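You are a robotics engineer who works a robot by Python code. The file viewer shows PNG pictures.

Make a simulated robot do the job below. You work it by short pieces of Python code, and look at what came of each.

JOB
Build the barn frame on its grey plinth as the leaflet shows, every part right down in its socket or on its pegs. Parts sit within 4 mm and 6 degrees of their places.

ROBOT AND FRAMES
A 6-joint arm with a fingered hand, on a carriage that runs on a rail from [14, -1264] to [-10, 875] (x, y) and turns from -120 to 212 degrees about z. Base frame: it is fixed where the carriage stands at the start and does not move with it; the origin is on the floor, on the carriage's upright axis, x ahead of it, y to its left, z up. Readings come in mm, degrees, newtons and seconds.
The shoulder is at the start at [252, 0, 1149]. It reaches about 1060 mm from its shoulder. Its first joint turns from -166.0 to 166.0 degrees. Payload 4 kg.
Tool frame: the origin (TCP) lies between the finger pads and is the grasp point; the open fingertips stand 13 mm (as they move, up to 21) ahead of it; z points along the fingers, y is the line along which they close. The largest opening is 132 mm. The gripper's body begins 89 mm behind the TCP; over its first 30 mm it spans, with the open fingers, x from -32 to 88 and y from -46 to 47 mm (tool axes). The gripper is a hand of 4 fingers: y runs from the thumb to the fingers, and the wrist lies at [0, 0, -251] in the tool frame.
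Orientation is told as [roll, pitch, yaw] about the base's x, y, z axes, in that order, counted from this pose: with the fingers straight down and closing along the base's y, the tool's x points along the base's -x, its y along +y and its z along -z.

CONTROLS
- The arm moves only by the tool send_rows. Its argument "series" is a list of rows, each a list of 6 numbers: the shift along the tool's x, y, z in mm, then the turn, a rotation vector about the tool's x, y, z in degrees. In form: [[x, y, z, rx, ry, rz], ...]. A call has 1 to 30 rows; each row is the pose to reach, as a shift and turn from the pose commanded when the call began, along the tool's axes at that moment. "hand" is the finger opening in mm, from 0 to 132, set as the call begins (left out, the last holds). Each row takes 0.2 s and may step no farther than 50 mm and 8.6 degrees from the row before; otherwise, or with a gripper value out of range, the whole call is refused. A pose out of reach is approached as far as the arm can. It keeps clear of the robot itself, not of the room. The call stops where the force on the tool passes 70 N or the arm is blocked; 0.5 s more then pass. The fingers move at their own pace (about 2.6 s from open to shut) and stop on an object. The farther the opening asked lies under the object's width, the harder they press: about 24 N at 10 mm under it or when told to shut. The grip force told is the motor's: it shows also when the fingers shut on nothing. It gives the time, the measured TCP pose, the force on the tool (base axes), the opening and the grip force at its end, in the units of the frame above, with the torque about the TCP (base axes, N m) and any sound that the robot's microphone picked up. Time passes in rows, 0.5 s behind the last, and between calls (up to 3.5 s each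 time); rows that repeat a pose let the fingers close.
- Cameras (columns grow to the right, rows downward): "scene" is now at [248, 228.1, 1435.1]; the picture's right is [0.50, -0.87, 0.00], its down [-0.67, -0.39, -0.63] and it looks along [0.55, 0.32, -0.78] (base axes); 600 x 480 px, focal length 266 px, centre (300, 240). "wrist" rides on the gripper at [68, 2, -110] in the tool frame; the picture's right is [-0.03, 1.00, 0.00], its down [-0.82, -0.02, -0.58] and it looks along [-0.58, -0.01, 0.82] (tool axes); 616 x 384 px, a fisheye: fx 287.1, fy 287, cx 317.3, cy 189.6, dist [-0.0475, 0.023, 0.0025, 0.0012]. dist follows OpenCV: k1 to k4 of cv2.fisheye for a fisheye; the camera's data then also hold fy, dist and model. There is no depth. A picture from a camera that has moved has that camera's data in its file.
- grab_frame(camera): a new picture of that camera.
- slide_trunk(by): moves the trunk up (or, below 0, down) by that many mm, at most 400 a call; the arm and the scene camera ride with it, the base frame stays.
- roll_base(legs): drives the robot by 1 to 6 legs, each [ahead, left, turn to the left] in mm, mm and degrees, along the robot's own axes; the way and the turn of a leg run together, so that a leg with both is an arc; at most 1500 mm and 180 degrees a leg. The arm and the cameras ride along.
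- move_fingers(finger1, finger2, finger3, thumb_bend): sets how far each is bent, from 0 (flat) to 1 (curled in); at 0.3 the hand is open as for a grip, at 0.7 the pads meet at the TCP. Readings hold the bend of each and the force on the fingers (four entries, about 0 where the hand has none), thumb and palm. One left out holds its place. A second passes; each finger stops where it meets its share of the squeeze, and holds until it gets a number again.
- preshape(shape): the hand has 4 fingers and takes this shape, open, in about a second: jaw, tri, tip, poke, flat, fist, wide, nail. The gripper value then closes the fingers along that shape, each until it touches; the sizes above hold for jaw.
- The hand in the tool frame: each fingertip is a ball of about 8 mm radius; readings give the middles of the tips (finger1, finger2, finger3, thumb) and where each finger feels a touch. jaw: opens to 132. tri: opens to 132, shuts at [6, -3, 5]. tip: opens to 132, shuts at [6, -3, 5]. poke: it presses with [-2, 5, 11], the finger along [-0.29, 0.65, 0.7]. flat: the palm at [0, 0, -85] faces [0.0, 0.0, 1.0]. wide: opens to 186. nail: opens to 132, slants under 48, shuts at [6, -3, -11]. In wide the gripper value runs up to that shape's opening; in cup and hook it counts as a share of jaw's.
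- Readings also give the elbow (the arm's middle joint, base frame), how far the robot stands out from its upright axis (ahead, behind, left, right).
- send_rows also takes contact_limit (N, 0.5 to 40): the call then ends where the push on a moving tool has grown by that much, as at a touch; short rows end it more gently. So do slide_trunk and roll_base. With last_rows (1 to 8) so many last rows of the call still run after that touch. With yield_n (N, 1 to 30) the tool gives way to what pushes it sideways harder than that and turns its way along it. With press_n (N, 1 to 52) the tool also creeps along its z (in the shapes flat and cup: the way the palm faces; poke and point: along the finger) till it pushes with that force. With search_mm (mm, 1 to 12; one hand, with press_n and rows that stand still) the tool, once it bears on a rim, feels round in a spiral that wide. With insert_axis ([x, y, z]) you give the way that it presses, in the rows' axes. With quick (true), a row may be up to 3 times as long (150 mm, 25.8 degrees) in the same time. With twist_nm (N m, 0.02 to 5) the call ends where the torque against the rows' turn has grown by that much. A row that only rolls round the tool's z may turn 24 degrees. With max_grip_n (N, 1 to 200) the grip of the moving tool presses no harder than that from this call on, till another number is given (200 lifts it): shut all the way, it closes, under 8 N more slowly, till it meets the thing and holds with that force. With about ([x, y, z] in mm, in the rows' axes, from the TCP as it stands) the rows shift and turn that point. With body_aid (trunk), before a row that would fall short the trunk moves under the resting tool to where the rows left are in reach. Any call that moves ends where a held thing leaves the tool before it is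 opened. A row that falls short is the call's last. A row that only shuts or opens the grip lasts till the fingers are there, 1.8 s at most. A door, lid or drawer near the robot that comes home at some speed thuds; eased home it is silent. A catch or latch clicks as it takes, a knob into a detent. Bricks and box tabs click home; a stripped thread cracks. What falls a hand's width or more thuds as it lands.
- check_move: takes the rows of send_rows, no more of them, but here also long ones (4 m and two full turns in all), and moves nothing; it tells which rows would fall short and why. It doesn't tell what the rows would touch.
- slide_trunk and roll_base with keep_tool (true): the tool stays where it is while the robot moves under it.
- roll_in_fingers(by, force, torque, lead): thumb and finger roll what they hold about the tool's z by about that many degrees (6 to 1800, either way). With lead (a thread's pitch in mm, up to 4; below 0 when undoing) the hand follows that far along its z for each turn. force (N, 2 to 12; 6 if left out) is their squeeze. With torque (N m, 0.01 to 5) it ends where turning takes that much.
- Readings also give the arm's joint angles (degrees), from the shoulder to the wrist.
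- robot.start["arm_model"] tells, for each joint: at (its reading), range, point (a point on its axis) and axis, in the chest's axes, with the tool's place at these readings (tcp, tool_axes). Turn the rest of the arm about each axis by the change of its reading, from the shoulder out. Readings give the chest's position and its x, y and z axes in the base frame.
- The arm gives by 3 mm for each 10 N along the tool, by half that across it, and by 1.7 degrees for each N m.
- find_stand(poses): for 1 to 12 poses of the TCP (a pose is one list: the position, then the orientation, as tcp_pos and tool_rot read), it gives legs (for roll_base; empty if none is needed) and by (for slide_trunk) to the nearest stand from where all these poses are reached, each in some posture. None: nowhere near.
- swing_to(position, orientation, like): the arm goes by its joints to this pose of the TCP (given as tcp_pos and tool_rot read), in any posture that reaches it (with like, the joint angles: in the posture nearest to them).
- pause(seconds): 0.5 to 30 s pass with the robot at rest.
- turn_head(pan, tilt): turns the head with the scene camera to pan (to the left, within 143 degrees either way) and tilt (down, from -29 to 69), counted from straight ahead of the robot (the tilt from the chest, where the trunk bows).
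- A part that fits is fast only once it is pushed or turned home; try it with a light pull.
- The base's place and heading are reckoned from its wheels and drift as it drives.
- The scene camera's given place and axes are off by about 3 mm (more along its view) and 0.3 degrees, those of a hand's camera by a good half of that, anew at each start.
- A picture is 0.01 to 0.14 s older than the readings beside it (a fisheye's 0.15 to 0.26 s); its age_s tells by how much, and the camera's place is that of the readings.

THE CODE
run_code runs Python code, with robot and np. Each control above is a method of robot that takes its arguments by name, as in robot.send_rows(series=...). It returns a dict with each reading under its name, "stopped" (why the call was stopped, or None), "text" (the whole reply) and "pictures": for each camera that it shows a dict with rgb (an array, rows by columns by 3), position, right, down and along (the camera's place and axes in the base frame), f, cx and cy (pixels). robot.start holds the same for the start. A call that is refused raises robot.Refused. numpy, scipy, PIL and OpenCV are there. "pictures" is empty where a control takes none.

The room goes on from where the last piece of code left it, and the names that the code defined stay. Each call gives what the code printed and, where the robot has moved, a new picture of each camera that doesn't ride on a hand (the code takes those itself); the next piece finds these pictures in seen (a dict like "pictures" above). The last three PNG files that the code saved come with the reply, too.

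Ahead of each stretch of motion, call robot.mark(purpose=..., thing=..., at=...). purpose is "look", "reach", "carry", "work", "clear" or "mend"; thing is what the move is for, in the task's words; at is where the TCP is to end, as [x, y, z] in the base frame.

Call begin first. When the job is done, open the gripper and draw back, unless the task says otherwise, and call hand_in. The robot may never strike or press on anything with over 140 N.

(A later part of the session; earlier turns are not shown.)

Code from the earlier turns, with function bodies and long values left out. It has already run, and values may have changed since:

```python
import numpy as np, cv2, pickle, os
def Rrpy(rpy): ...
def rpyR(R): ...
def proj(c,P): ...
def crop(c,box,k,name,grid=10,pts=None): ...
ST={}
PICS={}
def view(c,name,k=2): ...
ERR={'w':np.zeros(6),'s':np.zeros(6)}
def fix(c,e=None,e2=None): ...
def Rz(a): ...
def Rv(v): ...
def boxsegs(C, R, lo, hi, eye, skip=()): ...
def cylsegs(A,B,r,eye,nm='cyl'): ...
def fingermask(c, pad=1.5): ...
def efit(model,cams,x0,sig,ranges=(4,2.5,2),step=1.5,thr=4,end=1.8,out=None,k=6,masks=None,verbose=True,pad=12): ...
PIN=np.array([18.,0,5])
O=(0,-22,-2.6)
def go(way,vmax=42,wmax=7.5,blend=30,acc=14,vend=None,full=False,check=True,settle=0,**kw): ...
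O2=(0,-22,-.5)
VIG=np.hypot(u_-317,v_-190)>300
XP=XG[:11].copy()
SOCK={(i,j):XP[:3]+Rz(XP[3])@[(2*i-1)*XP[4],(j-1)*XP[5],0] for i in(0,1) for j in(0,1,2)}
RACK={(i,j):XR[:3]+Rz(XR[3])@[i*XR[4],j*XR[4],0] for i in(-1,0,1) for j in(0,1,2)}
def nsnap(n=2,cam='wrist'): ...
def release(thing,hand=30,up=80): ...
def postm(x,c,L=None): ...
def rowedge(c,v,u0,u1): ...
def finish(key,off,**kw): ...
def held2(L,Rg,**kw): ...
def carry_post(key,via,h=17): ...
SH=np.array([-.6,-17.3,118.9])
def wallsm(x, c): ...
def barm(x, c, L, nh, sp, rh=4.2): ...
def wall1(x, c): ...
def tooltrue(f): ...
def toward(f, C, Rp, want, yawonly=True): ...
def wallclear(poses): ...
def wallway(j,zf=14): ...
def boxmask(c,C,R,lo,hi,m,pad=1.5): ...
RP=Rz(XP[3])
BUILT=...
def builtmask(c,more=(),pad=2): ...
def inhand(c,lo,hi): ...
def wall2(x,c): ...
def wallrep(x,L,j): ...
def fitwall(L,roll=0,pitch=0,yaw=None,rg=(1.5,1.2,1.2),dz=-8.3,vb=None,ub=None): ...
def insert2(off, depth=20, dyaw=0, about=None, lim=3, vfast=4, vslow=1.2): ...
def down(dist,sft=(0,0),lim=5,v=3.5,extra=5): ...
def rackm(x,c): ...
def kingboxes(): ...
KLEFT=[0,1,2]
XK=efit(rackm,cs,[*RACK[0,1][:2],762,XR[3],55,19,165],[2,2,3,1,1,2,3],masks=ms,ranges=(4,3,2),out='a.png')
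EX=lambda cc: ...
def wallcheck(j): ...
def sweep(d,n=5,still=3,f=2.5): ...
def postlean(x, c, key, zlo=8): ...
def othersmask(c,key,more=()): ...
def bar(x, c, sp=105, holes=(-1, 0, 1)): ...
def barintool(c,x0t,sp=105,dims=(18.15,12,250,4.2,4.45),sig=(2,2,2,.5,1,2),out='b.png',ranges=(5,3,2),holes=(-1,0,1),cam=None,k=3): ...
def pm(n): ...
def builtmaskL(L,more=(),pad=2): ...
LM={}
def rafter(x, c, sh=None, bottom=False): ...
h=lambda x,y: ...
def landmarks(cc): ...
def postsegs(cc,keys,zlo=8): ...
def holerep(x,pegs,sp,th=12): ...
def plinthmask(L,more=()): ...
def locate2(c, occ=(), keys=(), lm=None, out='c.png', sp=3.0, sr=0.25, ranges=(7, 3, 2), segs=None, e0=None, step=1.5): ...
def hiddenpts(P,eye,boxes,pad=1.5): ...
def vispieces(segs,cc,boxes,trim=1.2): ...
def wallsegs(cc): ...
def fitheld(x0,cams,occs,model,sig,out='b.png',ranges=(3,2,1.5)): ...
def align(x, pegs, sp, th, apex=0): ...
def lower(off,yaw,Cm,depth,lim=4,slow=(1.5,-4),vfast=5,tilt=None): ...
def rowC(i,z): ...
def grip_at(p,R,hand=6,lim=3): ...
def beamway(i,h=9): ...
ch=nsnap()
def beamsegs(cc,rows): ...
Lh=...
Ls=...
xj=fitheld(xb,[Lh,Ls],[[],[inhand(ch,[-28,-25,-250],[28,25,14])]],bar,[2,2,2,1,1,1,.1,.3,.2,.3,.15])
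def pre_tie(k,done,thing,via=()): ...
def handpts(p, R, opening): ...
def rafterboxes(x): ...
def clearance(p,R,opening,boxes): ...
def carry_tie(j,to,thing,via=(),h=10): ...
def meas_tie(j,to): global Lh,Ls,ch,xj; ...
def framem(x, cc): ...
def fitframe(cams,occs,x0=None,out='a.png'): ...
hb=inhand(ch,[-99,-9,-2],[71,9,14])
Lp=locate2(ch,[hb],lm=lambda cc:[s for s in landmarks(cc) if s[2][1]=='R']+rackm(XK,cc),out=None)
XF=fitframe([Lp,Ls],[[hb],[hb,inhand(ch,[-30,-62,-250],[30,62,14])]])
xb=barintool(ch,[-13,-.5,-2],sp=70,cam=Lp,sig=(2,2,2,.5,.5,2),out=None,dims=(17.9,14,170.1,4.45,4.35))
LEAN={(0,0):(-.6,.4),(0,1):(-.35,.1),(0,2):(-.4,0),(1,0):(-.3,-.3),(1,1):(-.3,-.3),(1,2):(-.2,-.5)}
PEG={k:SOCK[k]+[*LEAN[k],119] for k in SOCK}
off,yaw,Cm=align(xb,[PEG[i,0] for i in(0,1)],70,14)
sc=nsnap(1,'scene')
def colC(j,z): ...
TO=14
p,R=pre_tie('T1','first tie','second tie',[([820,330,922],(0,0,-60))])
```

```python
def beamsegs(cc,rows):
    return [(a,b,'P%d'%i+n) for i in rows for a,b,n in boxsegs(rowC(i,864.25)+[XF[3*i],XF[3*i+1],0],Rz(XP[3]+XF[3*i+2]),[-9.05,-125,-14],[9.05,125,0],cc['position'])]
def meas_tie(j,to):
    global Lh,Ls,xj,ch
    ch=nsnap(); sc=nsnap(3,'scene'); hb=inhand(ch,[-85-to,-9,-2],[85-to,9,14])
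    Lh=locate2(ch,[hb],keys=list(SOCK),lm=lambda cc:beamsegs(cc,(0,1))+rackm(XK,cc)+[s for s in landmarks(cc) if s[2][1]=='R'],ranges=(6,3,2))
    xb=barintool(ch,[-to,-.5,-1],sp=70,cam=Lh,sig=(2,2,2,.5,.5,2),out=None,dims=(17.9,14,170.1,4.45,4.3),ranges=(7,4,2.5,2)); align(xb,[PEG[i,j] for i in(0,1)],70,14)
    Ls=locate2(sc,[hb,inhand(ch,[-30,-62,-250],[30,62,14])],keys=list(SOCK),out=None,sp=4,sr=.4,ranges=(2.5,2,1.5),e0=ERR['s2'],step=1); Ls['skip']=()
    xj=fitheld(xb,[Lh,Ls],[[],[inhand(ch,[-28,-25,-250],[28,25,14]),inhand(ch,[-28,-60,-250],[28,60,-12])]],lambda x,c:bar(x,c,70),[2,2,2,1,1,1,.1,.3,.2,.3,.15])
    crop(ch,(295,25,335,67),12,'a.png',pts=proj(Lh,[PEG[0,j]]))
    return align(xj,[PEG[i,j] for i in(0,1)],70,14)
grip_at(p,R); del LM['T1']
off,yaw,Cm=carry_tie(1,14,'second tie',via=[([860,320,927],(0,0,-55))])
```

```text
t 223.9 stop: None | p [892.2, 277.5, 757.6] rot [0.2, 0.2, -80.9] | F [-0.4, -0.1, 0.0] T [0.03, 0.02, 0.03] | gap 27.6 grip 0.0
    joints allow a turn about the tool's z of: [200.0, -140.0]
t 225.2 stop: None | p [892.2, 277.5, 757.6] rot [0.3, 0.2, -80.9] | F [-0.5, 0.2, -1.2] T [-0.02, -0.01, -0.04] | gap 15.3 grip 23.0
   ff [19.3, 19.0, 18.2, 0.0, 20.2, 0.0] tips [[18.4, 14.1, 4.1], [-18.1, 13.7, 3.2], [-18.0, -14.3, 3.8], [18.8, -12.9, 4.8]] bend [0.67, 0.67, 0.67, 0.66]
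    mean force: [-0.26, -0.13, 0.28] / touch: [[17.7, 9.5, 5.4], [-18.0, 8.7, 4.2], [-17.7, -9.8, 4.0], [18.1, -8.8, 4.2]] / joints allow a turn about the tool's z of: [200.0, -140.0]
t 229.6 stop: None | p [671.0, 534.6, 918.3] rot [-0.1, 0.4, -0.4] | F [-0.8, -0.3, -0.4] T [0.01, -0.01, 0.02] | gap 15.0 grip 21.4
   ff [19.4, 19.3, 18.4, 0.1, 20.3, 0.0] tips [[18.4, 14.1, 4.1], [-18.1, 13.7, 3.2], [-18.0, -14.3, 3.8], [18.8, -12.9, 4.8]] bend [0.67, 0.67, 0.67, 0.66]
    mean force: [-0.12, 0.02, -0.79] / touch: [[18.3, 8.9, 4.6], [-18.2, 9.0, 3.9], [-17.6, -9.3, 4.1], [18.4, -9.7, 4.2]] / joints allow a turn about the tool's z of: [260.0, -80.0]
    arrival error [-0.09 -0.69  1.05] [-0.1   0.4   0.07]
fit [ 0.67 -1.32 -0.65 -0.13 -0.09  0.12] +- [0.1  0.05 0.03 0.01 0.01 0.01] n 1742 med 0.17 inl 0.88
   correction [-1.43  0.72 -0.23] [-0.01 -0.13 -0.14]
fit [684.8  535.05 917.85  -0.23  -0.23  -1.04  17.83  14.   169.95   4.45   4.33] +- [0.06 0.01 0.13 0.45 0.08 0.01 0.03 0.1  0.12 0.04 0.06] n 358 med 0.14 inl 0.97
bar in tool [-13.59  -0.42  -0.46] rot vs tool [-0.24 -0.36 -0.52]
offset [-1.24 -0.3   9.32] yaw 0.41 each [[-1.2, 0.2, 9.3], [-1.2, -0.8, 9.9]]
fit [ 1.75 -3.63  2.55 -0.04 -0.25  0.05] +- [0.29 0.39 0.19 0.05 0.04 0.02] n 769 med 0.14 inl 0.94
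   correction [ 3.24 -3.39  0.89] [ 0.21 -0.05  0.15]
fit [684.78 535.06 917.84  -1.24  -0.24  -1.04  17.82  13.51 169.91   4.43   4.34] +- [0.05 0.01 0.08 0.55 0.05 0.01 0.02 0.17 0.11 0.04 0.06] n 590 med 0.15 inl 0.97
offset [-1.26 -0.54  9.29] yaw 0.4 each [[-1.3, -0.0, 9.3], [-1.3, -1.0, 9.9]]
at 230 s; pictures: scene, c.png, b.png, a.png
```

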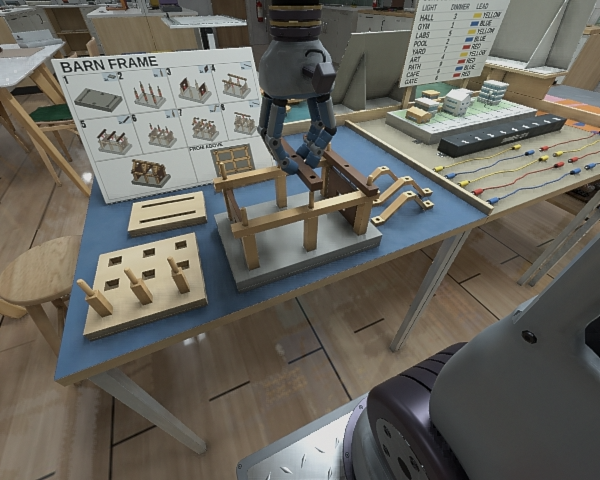

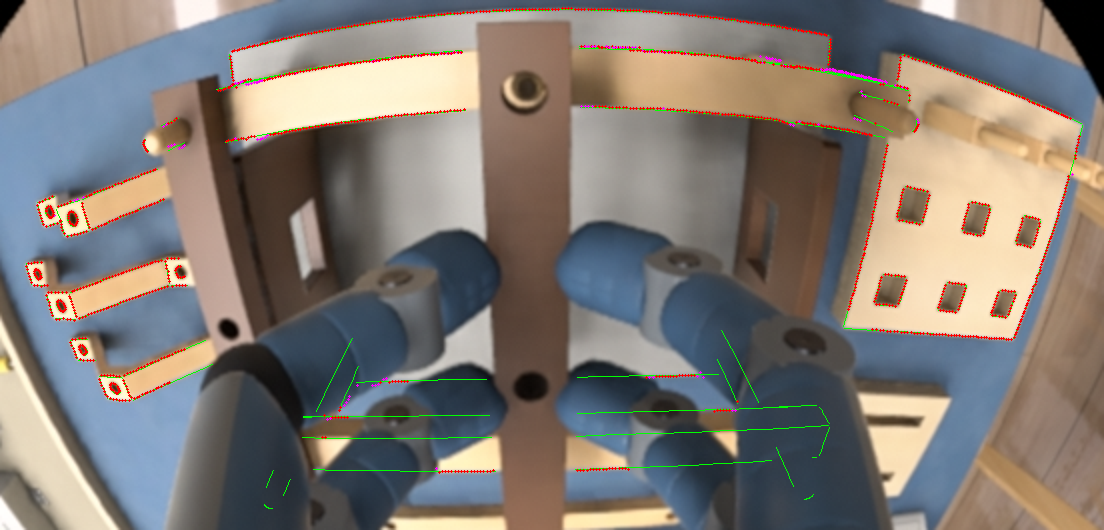

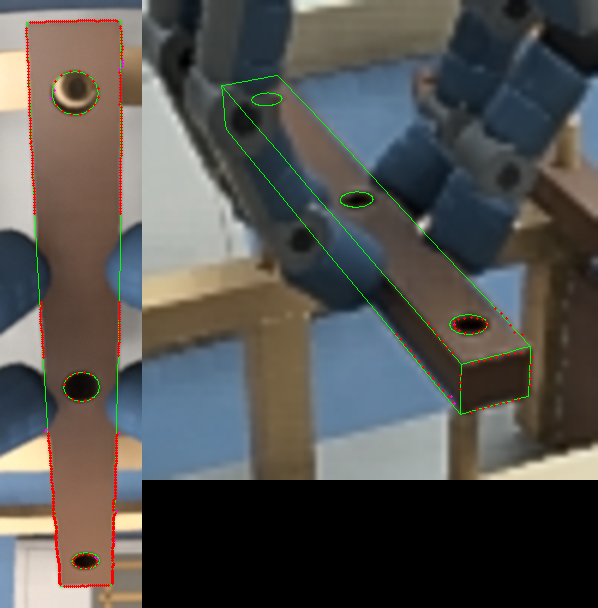

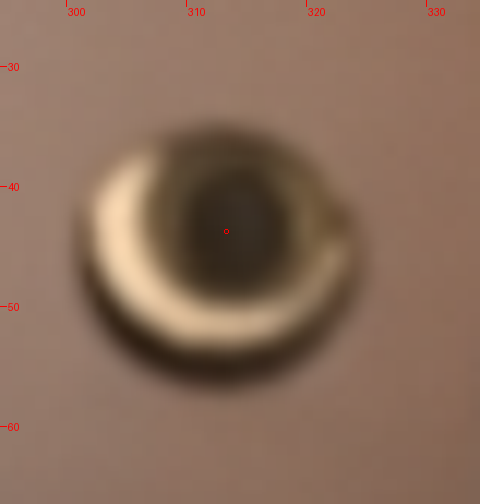

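```python
d=lower(off,yaw,Cm,30)
def pre_tie2(k,done,thing,via):
    release(done,hand=26)
    b=LM[k]; OB=(0,0,b[5]); G=np.r_[b[:2],757]+Rrpy(OB)@[TO,0,0]
    robot.mark(purpose='reach',thing=thing,at=G.tolist())
    p=ST['p']; way=[(p+[0,0,30],None),(np.r_[p[:2],928],None)]+list(via)+[(G+[-22,8,52],OB),(G+[0,0,26],OB)]
    r=go(way,vmax=40,acc=12,vend=8,blend=25,settle=2); print(r['joint angles'])
    c=nsnap(); view(c,'a.png'); f=fix(c)
    x=efit(lambda x,c:bar(x,c,70),[f],[b[0],b[1],757,0,0,b[5],17.9,14,170,4.35,4.3],[3,3,2,.1,.1,2,.1,.1,.5,.3,.4],ranges=(8,5,3,2),out='b.png',k=3)
    p,R=toward(f,x[:3],Rv(x[3:6]),[-TO,0,-.5]); print(p-ST['p'],rpyR(R)); return p,R
if d>28.5:
    BUILT.append((colC(1,864.25),RP,[-85,-9,0],[85,9,14]))
    TO=20
    p,R=pre_tie2('T2','second tie','third tie',[([840,420,925],(0,0,-12))])
```

```text
t 233.6 stop: stopped in row 17: the force on the tool changed by as much as was asked; the commanded pose now lies on the row's line, as far along as the tool got | p [672.4, 534.5, 878.7] rot [-0.1, 0.4, -0.4] | F [-1.4, 0.5, 0.9] T [-0.01, 0.05, 0.0] | gap 15.1 grip 21.4
   ff [20.3, 19.3, 18.4, 0.0, 21.2, 0.0] tips [[17.9, 14.3, 4.4], [-18.1, 13.7, 3.2], [-18.0, -14.3, 3.8], [18.8, -12.9, 4.8]] bend [0.67, 0.67, 0.67, 0.66]
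    touch: [[18.2, 9.0, 3.9], [-17.7, 9.5, 4.3], [-18.2, -8.5, 3.9], [18.7, -9.2, 3.5]] / joints allow a turn about the tool's z of: [260.0, -80.0] / stopped in row 17: the force on the tool changed by as much as was asked; the commanded pose now lies on the row's line, as far along as the tool got
depth reached 30.3 of 30.0
t 239.0 stop: None | p [1023.8, 340.8, 782.5] rot [0.1, -0.1, -19.8] | F [0.1, -0.2, -0.8] T [-0.01, 0.02, 0.02] | gap 24.9 grip 0.1
    mean force: [0.31, 0.09, -0.34] / joints allow a turn about the tool's z of: [250.0, -80.0]
    arrival error [ 0.22  1.92 -0.5 ] [ 0.06 -0.13 -0.23]
[14.9, 53.5, 0.0, 42.0, 0.1, 84.3, -85.5]
fit [1042.61  332.82  755.83   -0.     -0.    -19.5    17.92   14.    169.61    4.36    4.31] +- [0.07 0.03 0.17 0.1  0.07 0.02 0.03 0.1  0.16 0.04 0.06] n 408 med 0.11 inl 1.00
[ -0.11  -1.37 -26.44] [  0.06   0.02 -19.25]
at 239 s; pictures: scene, a.png, b.png
```

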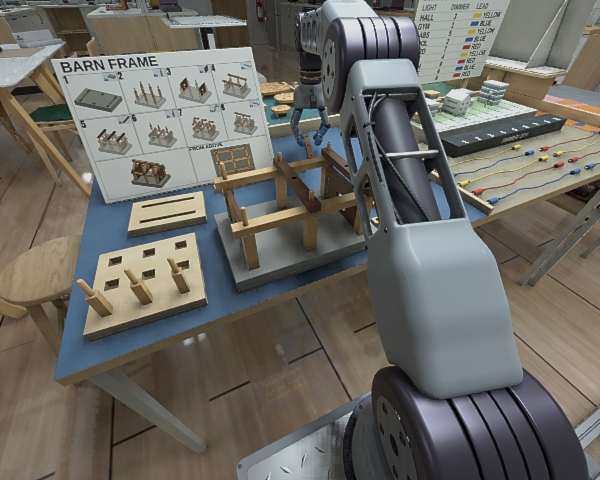

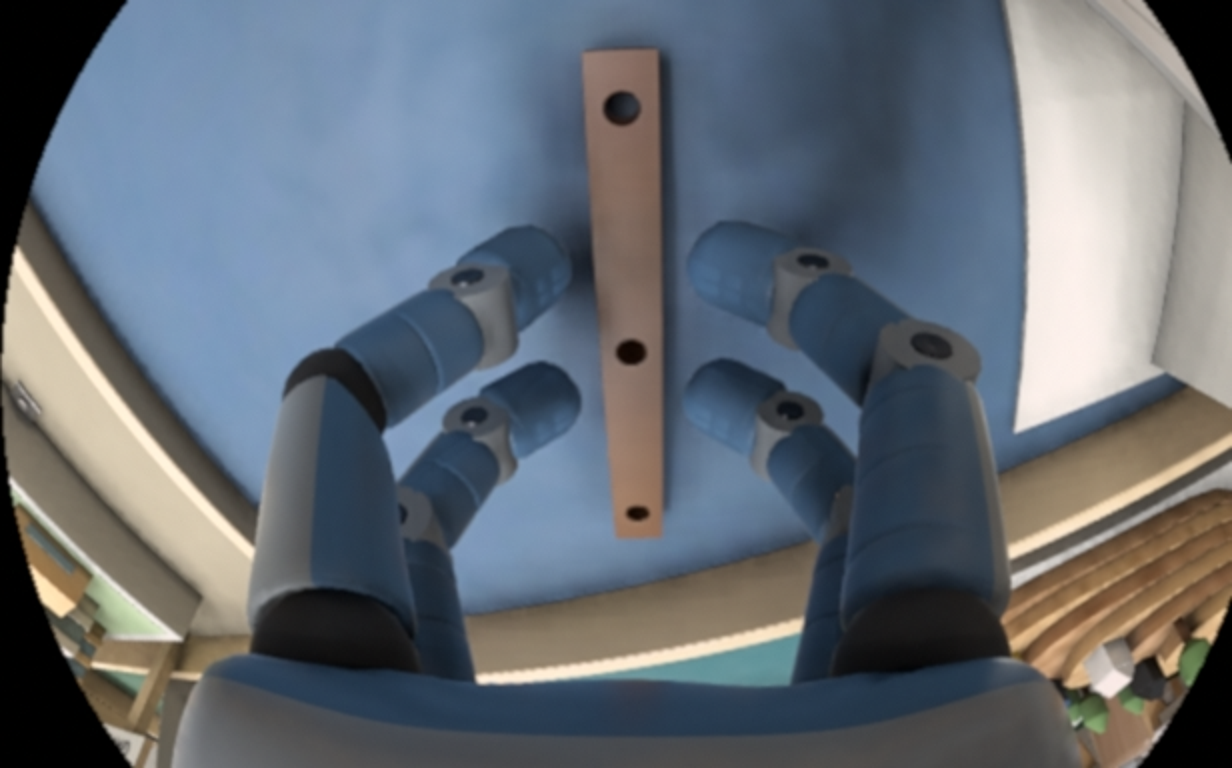

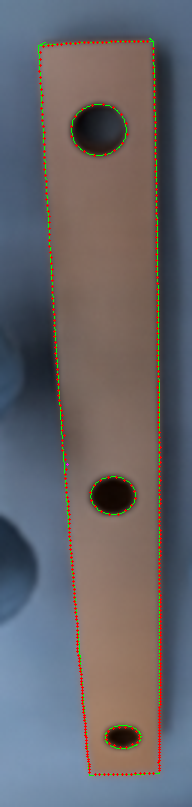

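```python
import inspect
grip_at(p,R); del LM['T2']
off,yaw,Cm=carry_tie(2,20,'third tie',via=[([960,365,850],(0,0,-17)),([850,420,927],(0,0,-8))])
```

```text
t 240.8 stop: None | p [1022.4, 337.4, 757.2] rot [0.1, -0.1, -19.8] | F [-0.2, 0.8, 0.0] T [0.0, 0.0, -0.04] | gap 24.9 grip 0.1
    joints allow a turn about the tool's z of: [250.0, -80.0]
t 242.1 stop: None | p [1022.5, 337.3, 757.6] rot [0.1, -0.1, -19.8] | F [-0.3, 1.0, 0.0] T [-0.07, 0.03, 0.0] | gap 14.0 grip 19.8
   ff [17.4, 17.9, 17.1, 0.0, 18.1, 0.1] tips [[17.5, 14.9, 3.4], [-17.9, 14.4, 3.9], [-17.7, -12.8, 5.4], [19.1, -13.4, 4.4]] bend [0.66, 0.67, 0.67, 0.66]
    mean force: [-0.15, -0.22, 0.12] / touch: [[18.8, 9.1, 4.2], [-17.6, 9.6, 4.3], [-18.9, -8.0, 4.9], [18.8, -8.6, 4.2]] / joints allow a turn about the tool's z of: [250.0, -80.0]
t 246.9 stop: None | p [665.7, 640.7, 916.2] rot [-0.1, 0.2, -0.4] | F [-0.8, -0.5, 0.2] T [0.01, -0.01, -0.01] | gap 14.0 grip 20.3
   ff [17.4, 18.7, 17.4, 0.0, 18.8, 0.0] tips [[17.5, 14.9, 3.4], [-17.9, 14.4, 3.9], [-17.7, -12.8, 5.4], [18.3, -13.3, 3.6]] bend [0.66, 0.67, 0.67, 0.66]
    mean force: [-0.36, -0.22, -0.59] / touch: [[18.8, 10.0, 3.9], [-17.1, 9.5, 3.3], [-18.8, -8.4, 5.1], [18.3, -7.6, 3.3]] / joints allow a turn about the tool's z of: [240.0, -100.0]
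    arrival error [-0.28  0.54 -1.05] [-0.1   0.2   0.07]
fit [-0.42  0.01 -0.56 -0.12  0.05  0.17] +- [0.06 0.06 0.04 0.01 0.01 0.01] n 1446 med 0.17 inl 0.85
   correction [-0.33 -0.41  0.46] [ 0.13 -0.13 -0.11]
fit [685.85 640.47 918.14  -0.45   0.58  -1.49  17.81  14.   170.53   4.34   4.23] +- [0.07 0.02 0.14 0.46 0.08 0.01 0.03 0.1  0.13 0.05 0.06] n 343 med 0.14 inl 0.93
bar in tool [-20.44  -0.17  -2.38] rot vs tool [-0.59  0.72 -1.09]
offset [-1.28  0.19  9.18] yaw 0.82 each [[-1.2, 1.2, 10.6], [-1.4, -0.8, 9.2]]
fit [ 1.87 -3.78  2.51 -0.06 -0.27  0.08] +- [0.3  0.42 0.19 0.05 0.04 0.03] n 721 med 0.12 inl 0.95
   correction [ 3.25 -3.53  1.03] [ 0.24 -0.05  0.15]
fit [686.05 640.48 917.72  -2.79   0.4   -1.47  17.87  13.88 170.91   4.38   4.22] +- [0.06 0.01 0.1  0.5  0.06 0.01 0.03 0.19 0.11 0.04 0.06] n 543 med 0.15 inl 0.92
offset [-1.03 -0.36  9.04] yaw 0.8 each [[-1.0, 0.6, 9.9], [-1.1, -1.3, 9.0]]
at 247 s; pictures: scene, c.png, b.png, a.png
```

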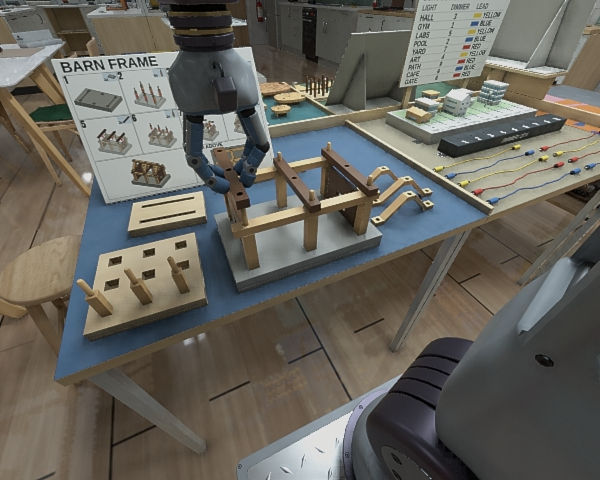

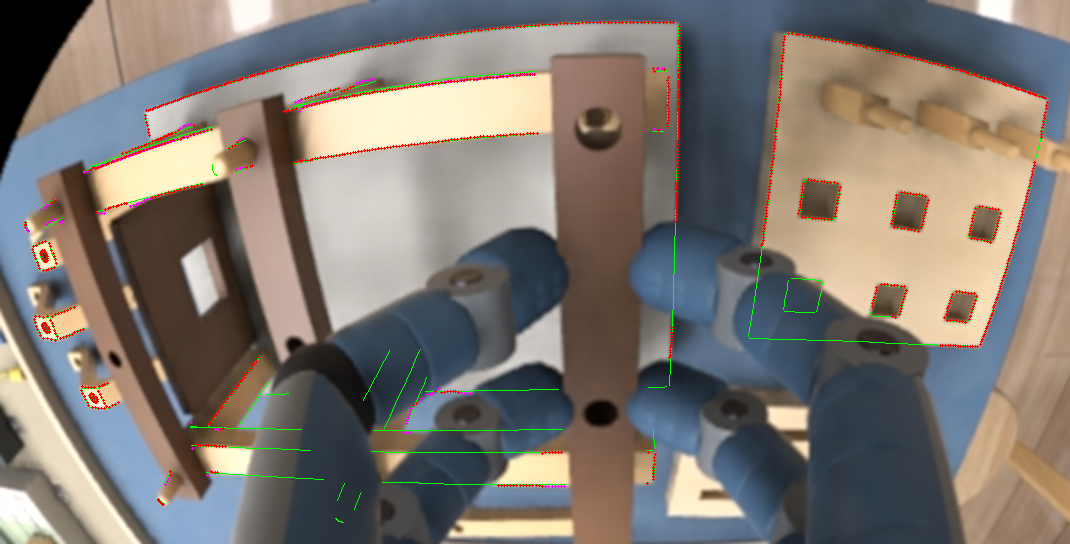

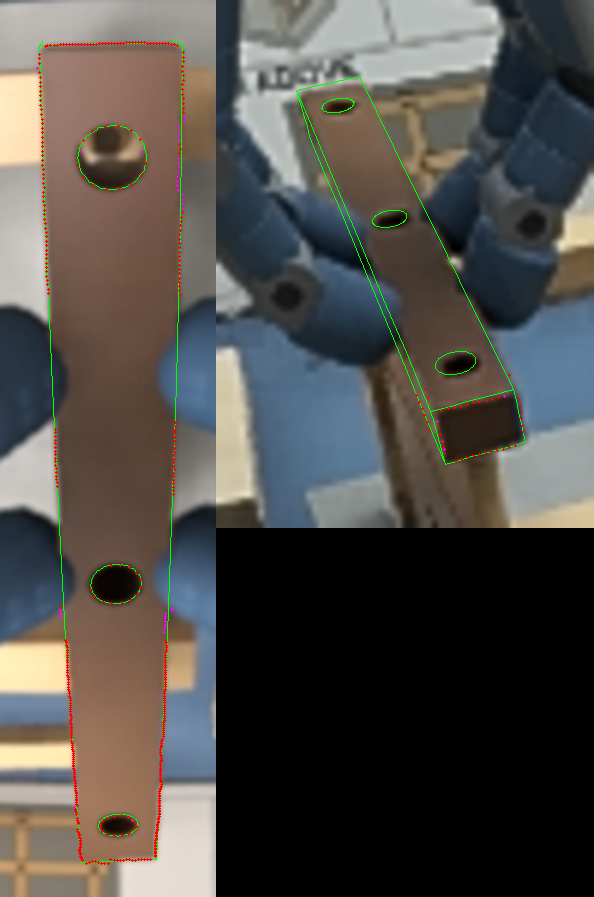

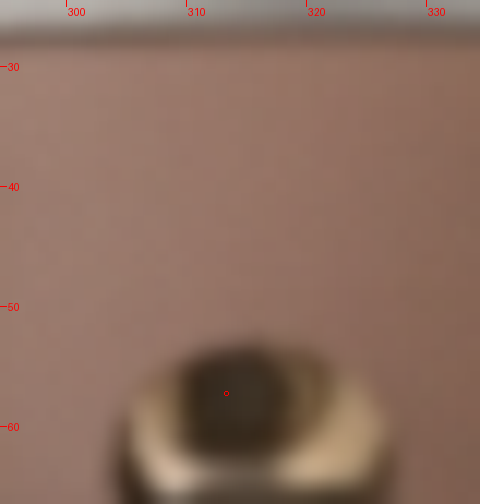

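```python
d=lower(off,yaw,Cm,30)
```

```text
t 250.8 stop: stopped in row 17: the force on the tool changed by as much as was asked; the commanded pose now lies on the row's line, as far along as the tool got | p [667.1, 639.4, 877.0] rot [0.0, 0.0, 0.2] | F [0.5, 0.0, 1.7] T [-0.01, 0.01, -0.01] | gap 14.1 grip 20.8
   ff [18.3, 19.4, 18.8, 0.1, 18.7, 0.0] tips [[17.5, 14.9, 3.4], [-17.9, 14.4, 3.9], [-18.5, -13.6, 4.1], [18.4, -13.5, 4.5]] bend [0.66, 0.67, 0.67, 0.66]
    touch: [[18.7, 10.0, 4.0], [-17.5, 10.0, 3.9], [-19.4, -8.6, 3.7], [19.0, -8.0, 4.3]] / joints allow a turn about the tool's z of: [240.0, -90.0] / stopped in row 17: the force on the tool changed by as much as was asked; the commanded pose now lies on the row's line, as far along as the tool got
depth reached 30.2 of 30.0
at 251 s; pictures: scene
```

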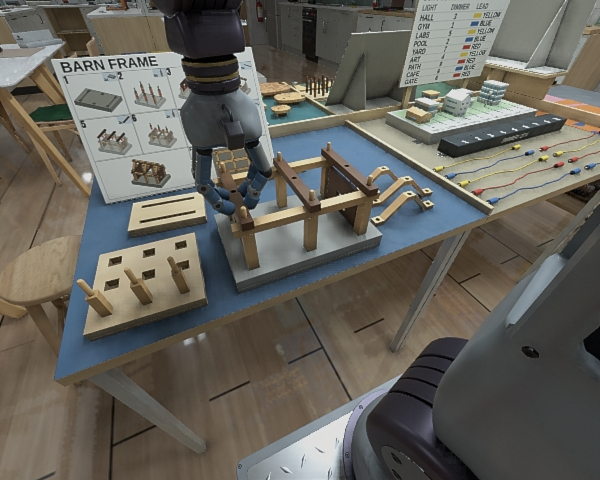

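```python
BUILT.append((colC(2,864.25),RP,[-85,-9,0],[85,9,14]))
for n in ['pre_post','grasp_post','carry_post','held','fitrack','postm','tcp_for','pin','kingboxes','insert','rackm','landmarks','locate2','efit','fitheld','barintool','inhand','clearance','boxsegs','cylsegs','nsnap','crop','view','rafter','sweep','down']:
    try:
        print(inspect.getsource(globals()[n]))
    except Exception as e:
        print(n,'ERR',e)
print(SH,KLEFT,RACK,XK,O,O2,PIN,LEAN)
```

```text
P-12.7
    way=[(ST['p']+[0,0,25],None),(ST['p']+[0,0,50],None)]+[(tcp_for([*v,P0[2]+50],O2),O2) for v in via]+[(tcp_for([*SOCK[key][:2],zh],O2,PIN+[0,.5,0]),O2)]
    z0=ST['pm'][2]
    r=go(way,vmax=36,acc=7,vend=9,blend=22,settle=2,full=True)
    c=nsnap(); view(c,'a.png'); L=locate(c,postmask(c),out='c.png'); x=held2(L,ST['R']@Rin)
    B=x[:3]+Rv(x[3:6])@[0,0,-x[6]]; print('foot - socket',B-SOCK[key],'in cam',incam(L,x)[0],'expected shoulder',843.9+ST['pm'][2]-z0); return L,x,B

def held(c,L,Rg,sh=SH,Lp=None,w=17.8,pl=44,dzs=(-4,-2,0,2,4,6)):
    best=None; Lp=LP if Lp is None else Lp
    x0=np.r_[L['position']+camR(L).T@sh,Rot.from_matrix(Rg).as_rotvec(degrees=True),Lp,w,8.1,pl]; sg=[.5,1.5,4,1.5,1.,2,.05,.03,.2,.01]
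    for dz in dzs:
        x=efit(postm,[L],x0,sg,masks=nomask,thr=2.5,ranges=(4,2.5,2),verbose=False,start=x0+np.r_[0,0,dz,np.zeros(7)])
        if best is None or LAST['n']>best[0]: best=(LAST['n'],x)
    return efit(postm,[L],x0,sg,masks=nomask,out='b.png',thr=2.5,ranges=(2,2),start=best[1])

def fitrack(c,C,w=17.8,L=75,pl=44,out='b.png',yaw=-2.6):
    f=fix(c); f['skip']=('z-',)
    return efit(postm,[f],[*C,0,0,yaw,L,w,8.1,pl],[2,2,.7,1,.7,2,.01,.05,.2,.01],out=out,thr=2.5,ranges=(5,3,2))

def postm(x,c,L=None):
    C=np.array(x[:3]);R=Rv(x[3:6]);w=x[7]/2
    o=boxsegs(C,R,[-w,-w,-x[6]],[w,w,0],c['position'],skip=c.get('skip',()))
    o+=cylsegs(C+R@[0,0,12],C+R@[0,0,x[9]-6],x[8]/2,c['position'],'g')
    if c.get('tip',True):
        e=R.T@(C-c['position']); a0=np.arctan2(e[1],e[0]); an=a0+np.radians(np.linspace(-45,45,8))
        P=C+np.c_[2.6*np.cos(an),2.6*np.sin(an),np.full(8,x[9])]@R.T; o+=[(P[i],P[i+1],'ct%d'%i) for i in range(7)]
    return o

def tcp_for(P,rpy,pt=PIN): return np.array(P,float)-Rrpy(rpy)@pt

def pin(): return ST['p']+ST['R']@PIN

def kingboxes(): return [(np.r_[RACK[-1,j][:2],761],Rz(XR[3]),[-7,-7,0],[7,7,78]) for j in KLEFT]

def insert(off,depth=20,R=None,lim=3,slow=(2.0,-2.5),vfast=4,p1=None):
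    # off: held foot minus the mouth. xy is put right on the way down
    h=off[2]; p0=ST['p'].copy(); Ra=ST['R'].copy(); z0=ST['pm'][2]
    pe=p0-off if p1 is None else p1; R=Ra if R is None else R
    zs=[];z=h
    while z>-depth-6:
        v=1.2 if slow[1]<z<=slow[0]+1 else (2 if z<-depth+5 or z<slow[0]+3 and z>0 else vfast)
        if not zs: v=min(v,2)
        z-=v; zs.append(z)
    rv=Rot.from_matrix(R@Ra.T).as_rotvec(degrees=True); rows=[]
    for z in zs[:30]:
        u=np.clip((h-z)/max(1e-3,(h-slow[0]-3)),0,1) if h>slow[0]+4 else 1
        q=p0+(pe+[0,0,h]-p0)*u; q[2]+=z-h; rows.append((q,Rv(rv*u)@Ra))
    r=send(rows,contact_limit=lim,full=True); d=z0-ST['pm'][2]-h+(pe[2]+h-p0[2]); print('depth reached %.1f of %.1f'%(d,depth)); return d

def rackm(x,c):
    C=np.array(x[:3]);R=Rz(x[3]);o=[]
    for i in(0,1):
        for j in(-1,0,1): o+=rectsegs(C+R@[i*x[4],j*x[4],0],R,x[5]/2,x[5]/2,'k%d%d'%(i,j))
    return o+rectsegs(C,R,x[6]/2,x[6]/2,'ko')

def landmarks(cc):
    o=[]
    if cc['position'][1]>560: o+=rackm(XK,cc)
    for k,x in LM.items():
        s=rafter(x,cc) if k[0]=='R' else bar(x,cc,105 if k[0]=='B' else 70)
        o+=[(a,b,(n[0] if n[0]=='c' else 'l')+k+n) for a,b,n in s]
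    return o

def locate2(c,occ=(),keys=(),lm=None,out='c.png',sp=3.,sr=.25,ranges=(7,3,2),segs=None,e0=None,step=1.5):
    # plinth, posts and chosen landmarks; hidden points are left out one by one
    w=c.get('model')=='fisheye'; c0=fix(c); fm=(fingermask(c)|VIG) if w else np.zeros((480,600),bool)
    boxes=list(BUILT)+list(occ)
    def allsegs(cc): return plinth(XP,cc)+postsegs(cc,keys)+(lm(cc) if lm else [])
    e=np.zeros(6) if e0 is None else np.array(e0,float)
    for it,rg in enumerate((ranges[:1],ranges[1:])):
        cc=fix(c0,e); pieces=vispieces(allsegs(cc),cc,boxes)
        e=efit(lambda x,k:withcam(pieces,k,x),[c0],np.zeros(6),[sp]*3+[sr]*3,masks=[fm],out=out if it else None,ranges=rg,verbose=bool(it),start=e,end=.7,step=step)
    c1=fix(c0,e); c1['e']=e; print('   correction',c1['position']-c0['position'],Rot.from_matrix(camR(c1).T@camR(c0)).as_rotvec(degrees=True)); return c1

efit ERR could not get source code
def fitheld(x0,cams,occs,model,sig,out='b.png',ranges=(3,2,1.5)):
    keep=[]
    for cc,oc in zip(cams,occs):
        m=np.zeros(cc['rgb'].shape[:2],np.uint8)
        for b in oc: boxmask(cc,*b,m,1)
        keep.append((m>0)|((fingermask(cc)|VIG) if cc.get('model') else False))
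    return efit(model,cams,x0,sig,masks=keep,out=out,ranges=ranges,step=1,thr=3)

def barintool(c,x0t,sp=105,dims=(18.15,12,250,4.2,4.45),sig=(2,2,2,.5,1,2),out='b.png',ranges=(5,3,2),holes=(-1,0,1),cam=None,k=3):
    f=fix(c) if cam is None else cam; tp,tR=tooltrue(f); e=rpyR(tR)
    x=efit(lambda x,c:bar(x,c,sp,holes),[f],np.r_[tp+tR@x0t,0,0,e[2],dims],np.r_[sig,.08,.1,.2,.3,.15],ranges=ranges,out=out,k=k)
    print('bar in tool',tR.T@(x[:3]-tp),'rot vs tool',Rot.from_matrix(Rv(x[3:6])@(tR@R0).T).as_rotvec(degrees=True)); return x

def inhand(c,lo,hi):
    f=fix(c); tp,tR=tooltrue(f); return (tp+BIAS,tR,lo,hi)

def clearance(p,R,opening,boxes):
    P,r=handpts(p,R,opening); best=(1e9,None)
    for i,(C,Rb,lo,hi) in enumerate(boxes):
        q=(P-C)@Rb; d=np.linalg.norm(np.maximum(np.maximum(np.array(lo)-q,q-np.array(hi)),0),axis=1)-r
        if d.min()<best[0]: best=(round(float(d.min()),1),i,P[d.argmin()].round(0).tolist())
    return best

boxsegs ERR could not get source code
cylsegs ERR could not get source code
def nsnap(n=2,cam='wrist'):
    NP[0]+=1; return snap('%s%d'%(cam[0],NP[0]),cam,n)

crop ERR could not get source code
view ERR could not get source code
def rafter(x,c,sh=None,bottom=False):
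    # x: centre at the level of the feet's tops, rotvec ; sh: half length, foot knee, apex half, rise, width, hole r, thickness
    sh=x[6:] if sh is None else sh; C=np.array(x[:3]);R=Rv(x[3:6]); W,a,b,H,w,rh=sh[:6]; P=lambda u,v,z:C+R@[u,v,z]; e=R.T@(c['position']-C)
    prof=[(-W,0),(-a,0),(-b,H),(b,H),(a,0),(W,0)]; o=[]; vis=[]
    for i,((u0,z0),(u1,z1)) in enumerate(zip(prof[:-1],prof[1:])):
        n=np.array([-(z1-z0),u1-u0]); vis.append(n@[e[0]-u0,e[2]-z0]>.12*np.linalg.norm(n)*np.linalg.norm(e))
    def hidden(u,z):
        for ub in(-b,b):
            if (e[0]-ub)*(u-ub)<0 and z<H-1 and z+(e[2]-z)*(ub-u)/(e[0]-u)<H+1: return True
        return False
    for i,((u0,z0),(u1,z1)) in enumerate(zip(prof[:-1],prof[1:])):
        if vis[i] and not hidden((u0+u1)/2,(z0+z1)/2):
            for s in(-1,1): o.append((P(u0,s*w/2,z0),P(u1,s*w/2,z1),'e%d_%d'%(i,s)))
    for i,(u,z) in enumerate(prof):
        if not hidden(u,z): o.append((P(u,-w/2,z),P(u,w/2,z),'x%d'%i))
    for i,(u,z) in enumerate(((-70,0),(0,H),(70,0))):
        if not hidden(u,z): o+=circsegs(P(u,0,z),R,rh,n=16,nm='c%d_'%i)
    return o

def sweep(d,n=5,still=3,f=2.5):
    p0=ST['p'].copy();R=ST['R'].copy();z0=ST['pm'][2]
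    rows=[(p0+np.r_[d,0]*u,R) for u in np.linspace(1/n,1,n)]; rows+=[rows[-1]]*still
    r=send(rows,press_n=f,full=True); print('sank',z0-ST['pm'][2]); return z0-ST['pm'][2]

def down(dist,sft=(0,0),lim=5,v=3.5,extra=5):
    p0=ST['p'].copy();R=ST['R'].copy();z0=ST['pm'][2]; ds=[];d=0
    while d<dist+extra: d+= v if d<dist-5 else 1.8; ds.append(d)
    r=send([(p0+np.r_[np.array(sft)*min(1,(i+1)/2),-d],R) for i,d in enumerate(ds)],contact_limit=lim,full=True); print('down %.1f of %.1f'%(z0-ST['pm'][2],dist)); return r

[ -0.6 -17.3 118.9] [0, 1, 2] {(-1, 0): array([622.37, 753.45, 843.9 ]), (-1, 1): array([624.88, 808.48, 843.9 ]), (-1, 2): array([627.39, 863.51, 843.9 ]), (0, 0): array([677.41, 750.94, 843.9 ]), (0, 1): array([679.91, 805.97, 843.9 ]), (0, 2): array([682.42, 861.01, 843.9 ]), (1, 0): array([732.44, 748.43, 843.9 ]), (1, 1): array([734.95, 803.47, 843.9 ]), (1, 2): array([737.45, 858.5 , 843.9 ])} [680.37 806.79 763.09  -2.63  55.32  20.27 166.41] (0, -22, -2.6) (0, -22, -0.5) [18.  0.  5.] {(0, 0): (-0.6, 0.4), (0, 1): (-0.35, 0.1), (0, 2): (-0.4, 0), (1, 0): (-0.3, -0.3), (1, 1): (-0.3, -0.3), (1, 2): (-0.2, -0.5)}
at 251 s; pictures: none, as the robot has not moved
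```

```python
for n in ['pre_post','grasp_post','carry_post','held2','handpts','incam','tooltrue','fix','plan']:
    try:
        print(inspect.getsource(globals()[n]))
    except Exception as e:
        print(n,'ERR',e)
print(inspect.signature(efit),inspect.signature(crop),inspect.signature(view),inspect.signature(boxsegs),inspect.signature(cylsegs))
print(list(PICS.keys()))
sc=nsnap(4,'scene'); crop(sc,(65,240,215,345),7,'a.png')
```

```text
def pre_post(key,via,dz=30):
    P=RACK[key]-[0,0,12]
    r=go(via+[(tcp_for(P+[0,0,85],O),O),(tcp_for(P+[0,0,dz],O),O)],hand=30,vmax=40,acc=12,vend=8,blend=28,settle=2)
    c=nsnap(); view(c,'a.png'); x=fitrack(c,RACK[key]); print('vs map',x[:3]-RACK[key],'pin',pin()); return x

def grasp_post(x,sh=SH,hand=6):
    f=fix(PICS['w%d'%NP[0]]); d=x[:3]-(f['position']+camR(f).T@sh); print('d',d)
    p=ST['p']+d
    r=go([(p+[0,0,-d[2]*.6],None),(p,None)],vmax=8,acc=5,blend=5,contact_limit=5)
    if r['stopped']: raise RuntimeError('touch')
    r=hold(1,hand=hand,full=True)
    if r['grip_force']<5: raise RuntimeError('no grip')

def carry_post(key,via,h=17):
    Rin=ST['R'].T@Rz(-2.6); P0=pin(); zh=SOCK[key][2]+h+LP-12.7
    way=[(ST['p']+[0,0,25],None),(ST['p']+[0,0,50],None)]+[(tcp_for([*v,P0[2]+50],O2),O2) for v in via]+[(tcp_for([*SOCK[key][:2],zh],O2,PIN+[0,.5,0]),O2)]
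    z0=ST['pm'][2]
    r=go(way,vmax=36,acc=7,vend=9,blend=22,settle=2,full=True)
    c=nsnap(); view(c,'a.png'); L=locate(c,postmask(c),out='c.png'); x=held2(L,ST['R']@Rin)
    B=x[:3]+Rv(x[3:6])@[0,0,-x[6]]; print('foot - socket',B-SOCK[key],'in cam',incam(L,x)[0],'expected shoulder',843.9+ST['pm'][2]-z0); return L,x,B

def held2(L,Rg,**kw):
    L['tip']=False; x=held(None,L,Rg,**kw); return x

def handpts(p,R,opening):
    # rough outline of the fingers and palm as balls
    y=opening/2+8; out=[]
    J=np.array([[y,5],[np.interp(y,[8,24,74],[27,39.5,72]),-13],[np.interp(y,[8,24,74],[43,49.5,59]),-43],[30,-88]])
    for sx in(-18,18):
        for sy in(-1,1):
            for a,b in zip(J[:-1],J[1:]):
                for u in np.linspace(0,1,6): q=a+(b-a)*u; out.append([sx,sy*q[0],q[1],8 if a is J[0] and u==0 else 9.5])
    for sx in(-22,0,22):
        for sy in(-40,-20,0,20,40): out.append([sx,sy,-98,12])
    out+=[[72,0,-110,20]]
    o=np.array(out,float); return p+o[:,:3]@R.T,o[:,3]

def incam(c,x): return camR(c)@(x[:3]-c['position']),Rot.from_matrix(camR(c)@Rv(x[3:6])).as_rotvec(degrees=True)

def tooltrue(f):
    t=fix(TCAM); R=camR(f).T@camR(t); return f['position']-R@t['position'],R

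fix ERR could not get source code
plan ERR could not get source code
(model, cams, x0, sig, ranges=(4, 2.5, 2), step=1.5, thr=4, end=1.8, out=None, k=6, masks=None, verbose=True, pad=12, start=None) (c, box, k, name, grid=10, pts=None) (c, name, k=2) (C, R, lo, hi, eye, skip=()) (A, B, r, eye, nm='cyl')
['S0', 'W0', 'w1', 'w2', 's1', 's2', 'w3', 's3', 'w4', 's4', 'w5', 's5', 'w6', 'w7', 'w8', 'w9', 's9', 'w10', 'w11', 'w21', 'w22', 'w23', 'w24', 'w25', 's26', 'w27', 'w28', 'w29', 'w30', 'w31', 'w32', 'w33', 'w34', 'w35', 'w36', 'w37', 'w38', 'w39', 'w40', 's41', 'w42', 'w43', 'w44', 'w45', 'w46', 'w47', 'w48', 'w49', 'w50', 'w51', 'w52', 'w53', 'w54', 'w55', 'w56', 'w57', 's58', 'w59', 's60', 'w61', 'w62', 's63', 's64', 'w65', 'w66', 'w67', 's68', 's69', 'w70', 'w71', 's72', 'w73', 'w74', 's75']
at 251 s; pictures: a.png
```

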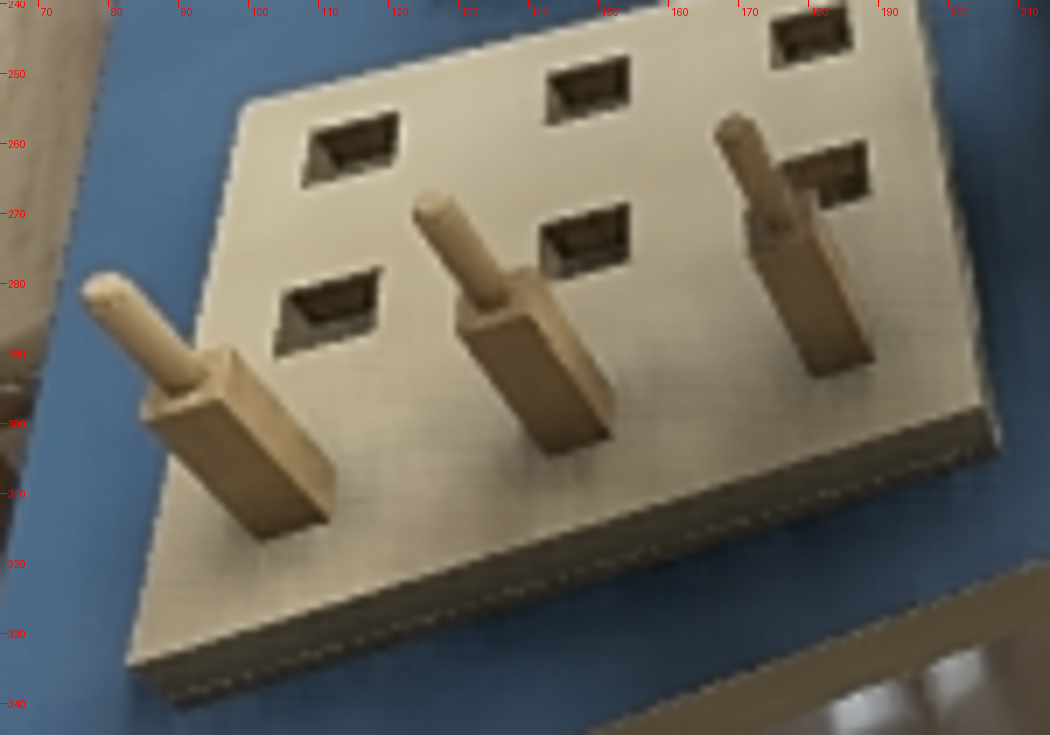

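```python
ch=nsnap(); view(ch,'c.png')
hb=inhand(ch,[-30,-62,-250],[30,62,14])
Ls=locate2(sc,[hb]+kingboxes(),keys=list(SOCK),lm=lambda cc:rackm(XK,cc),out=None,sp=4,sr=.4,ranges=(2.5,2,1.5),e0=ERR['s2'],step=1); Ls['skip']=('z-',)
Lh=locate2(ch,[],keys=list(SOCK),lm=lambda cc:rackm(XK,cc),out=None); Lh['skip']=('z-',)
def kingm(x,c):
    # x: foot of the body (centre), rotvec, body length, width, peg dia, peg length
    C=np.array(x[:3]);R=Rv(x[3:6]);w=x[7]/2; L=x[6]
    o=boxsegs(C,R,[-w,-w,0],[w,w,L],c['position'],skip=c.get('skip',()))
    o+=cylsegs(C+R@[0,0,L+8],C+R@[0,0,L+x[9]-5],x[8]/2,c['position'],'g')
    if c.get('tip',True):
        e=R.T@(C-c['position']); a0=np.arctan2(e[1],e[0]); an=a0+np.radians(np.linspace(-45,45,8))
        P=C+np.c_[2.6*np.cos(an),2.6*np.sin(an),np.full(8,L+x[9])]@R.T; o+=[(P[i],P[i+1],'ct%d'%i) for i in range(7)]
    return o
KX={}
for j in range(3):
    KX[j]=efit(kingm,[Ls],[*RACK[-1,j][:2],763.1,0,0,-2.6,45,14,8,28],[2,2,.1,.5,.5,10,3,1.5,.3,4],ranges=(4,2.5,2,1.5),step=1,thr=2.5,out='ab'[j%2]+'.png',k=8)
```

```text
fit [ 3.23 -4.48  1.07 -0.15 -0.43  0.04] +- [0.21 0.27 0.13 0.03 0.02 0.01] n 1132 med 0.12 inl 0.95
   correction [ 2.17 -4.53  2.54] [0.36 0.   0.28]
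fit [-0.74 -0.21 -0.78 -0.07 -0.02  0.09] +- [0.07 0.1  0.06 0.02 0.01 0.01] n 891 med 0.10 inl 0.92
   correction [-0.64 -0.73  0.51] [ 0.03 -0.07 -0.08]
fit [622.28 755.45 763.1    1.56   0.15   8.53  44.86  13.1    7.7   30.2 ] +- [1.65 0.33 0.1  0.2  0.49 0.8  1.67 0.17 0.22 0.56] n 90 med 0.18 inl 0.90
fit [625.09 808.93 763.1    0.19   0.02  -2.59  45.04  13.61   7.75  25.45] +- [1.59 0.62 0.1  0.25 0.45 0.68 1.58 0.13 0.22 0.37] n 96 med 0.09 inl 0.94
fit [627.09 863.99 763.1    0.33   0.23  -2.78  45.19  13.6    8.07  30.73] +- [1.52 0.84 0.1  0.27 0.42 0.6  1.49 0.11 0.16 0.34] n 114 med 0.05 inl 0.99
at 251 s; pictures: c.png, b.png, a.png
```

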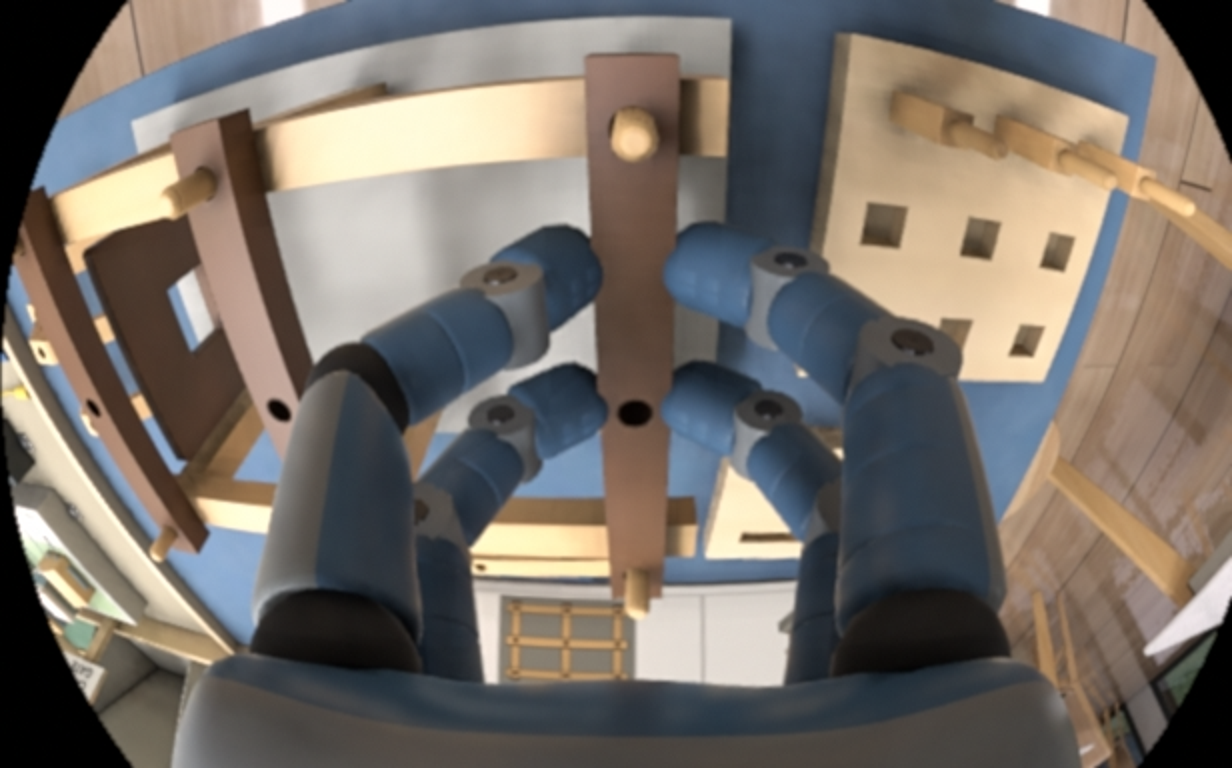

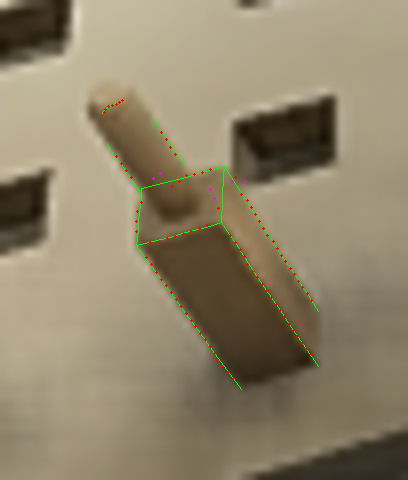

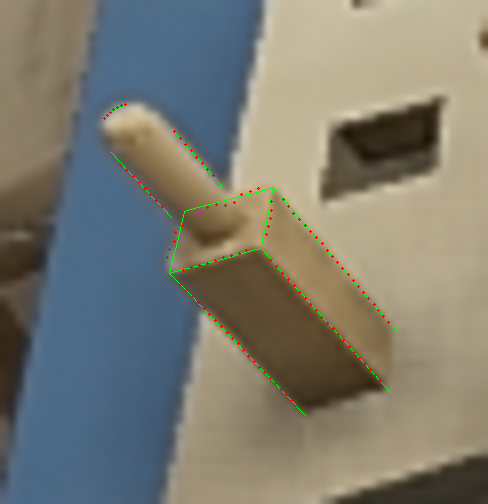

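```python
Ls['skip']=(); Lh['skip']=(); Lh['tip']=False
for j in (2,1,0):
    KX[j]=efit(kingm,[Ls,Lh] if j==0 else [Ls],[*RACK[-1,j][:2],763.1,0,0,-2.6,45,13.8,8,30],[2,2,.1,.3,.3,2,3,.5,.2,2],ranges=(3,2.5,2,1.5),step=1,thr=2.5,out='ab'[j%2]+'.png',k=8)
for k in ['S0','s1','s2','s3','s4','s5','s9','s26','s41','s58']:
    print(k,PICS[k]['position'])
crop(sc,(55,45,275,205),5,'c.png')
```

```text
fit [627.88 864.4  763.1    0.3    0.19  -2.79  44.45  13.64   8.06  30.81] +- [0.25 0.16 0.1  0.18 0.26 0.57 0.33 0.09 0.14 0.28] n 123 med 0.06 inl 0.99
fit [625.23 808.97 763.1    0.15   0.06  -2.63  44.89  13.62   7.79  30.53] +- [0.29 0.15 0.1  0.17 0.28 0.64 0.38 0.11 0.15 0.36] n 112 med 0.10 inl 0.93
fit [622.91 753.59 763.1    0.23  -0.5   -4.08  46.4   13.47   7.82  29.  ] +- [0.09 0.1  0.09 0.15 0.12 0.39 0.21 0.07 0.11 0.31] n 266 med 0.19 inl 0.88
S0 [ 248.   228.1 1435.1]
s1 [ 293.5  763.5 1315.8]
s2 [ 302.9  691.6 1326.8]
s3 [ 302.9  691.6 1326.8]
s4 [ 302.9  691.6 1326.8]
s5 [ 302.9  691.6 1326.8]
s9 [ 303.   691.6 1326.8]
s26 [ 313.2  691.6 1107.8]
s41 [ 313.2  691.6 1107.8]
s58 [ 313.2  691.6 1107.8]
at 251 s; pictures: b.png, a.png, c.png
```

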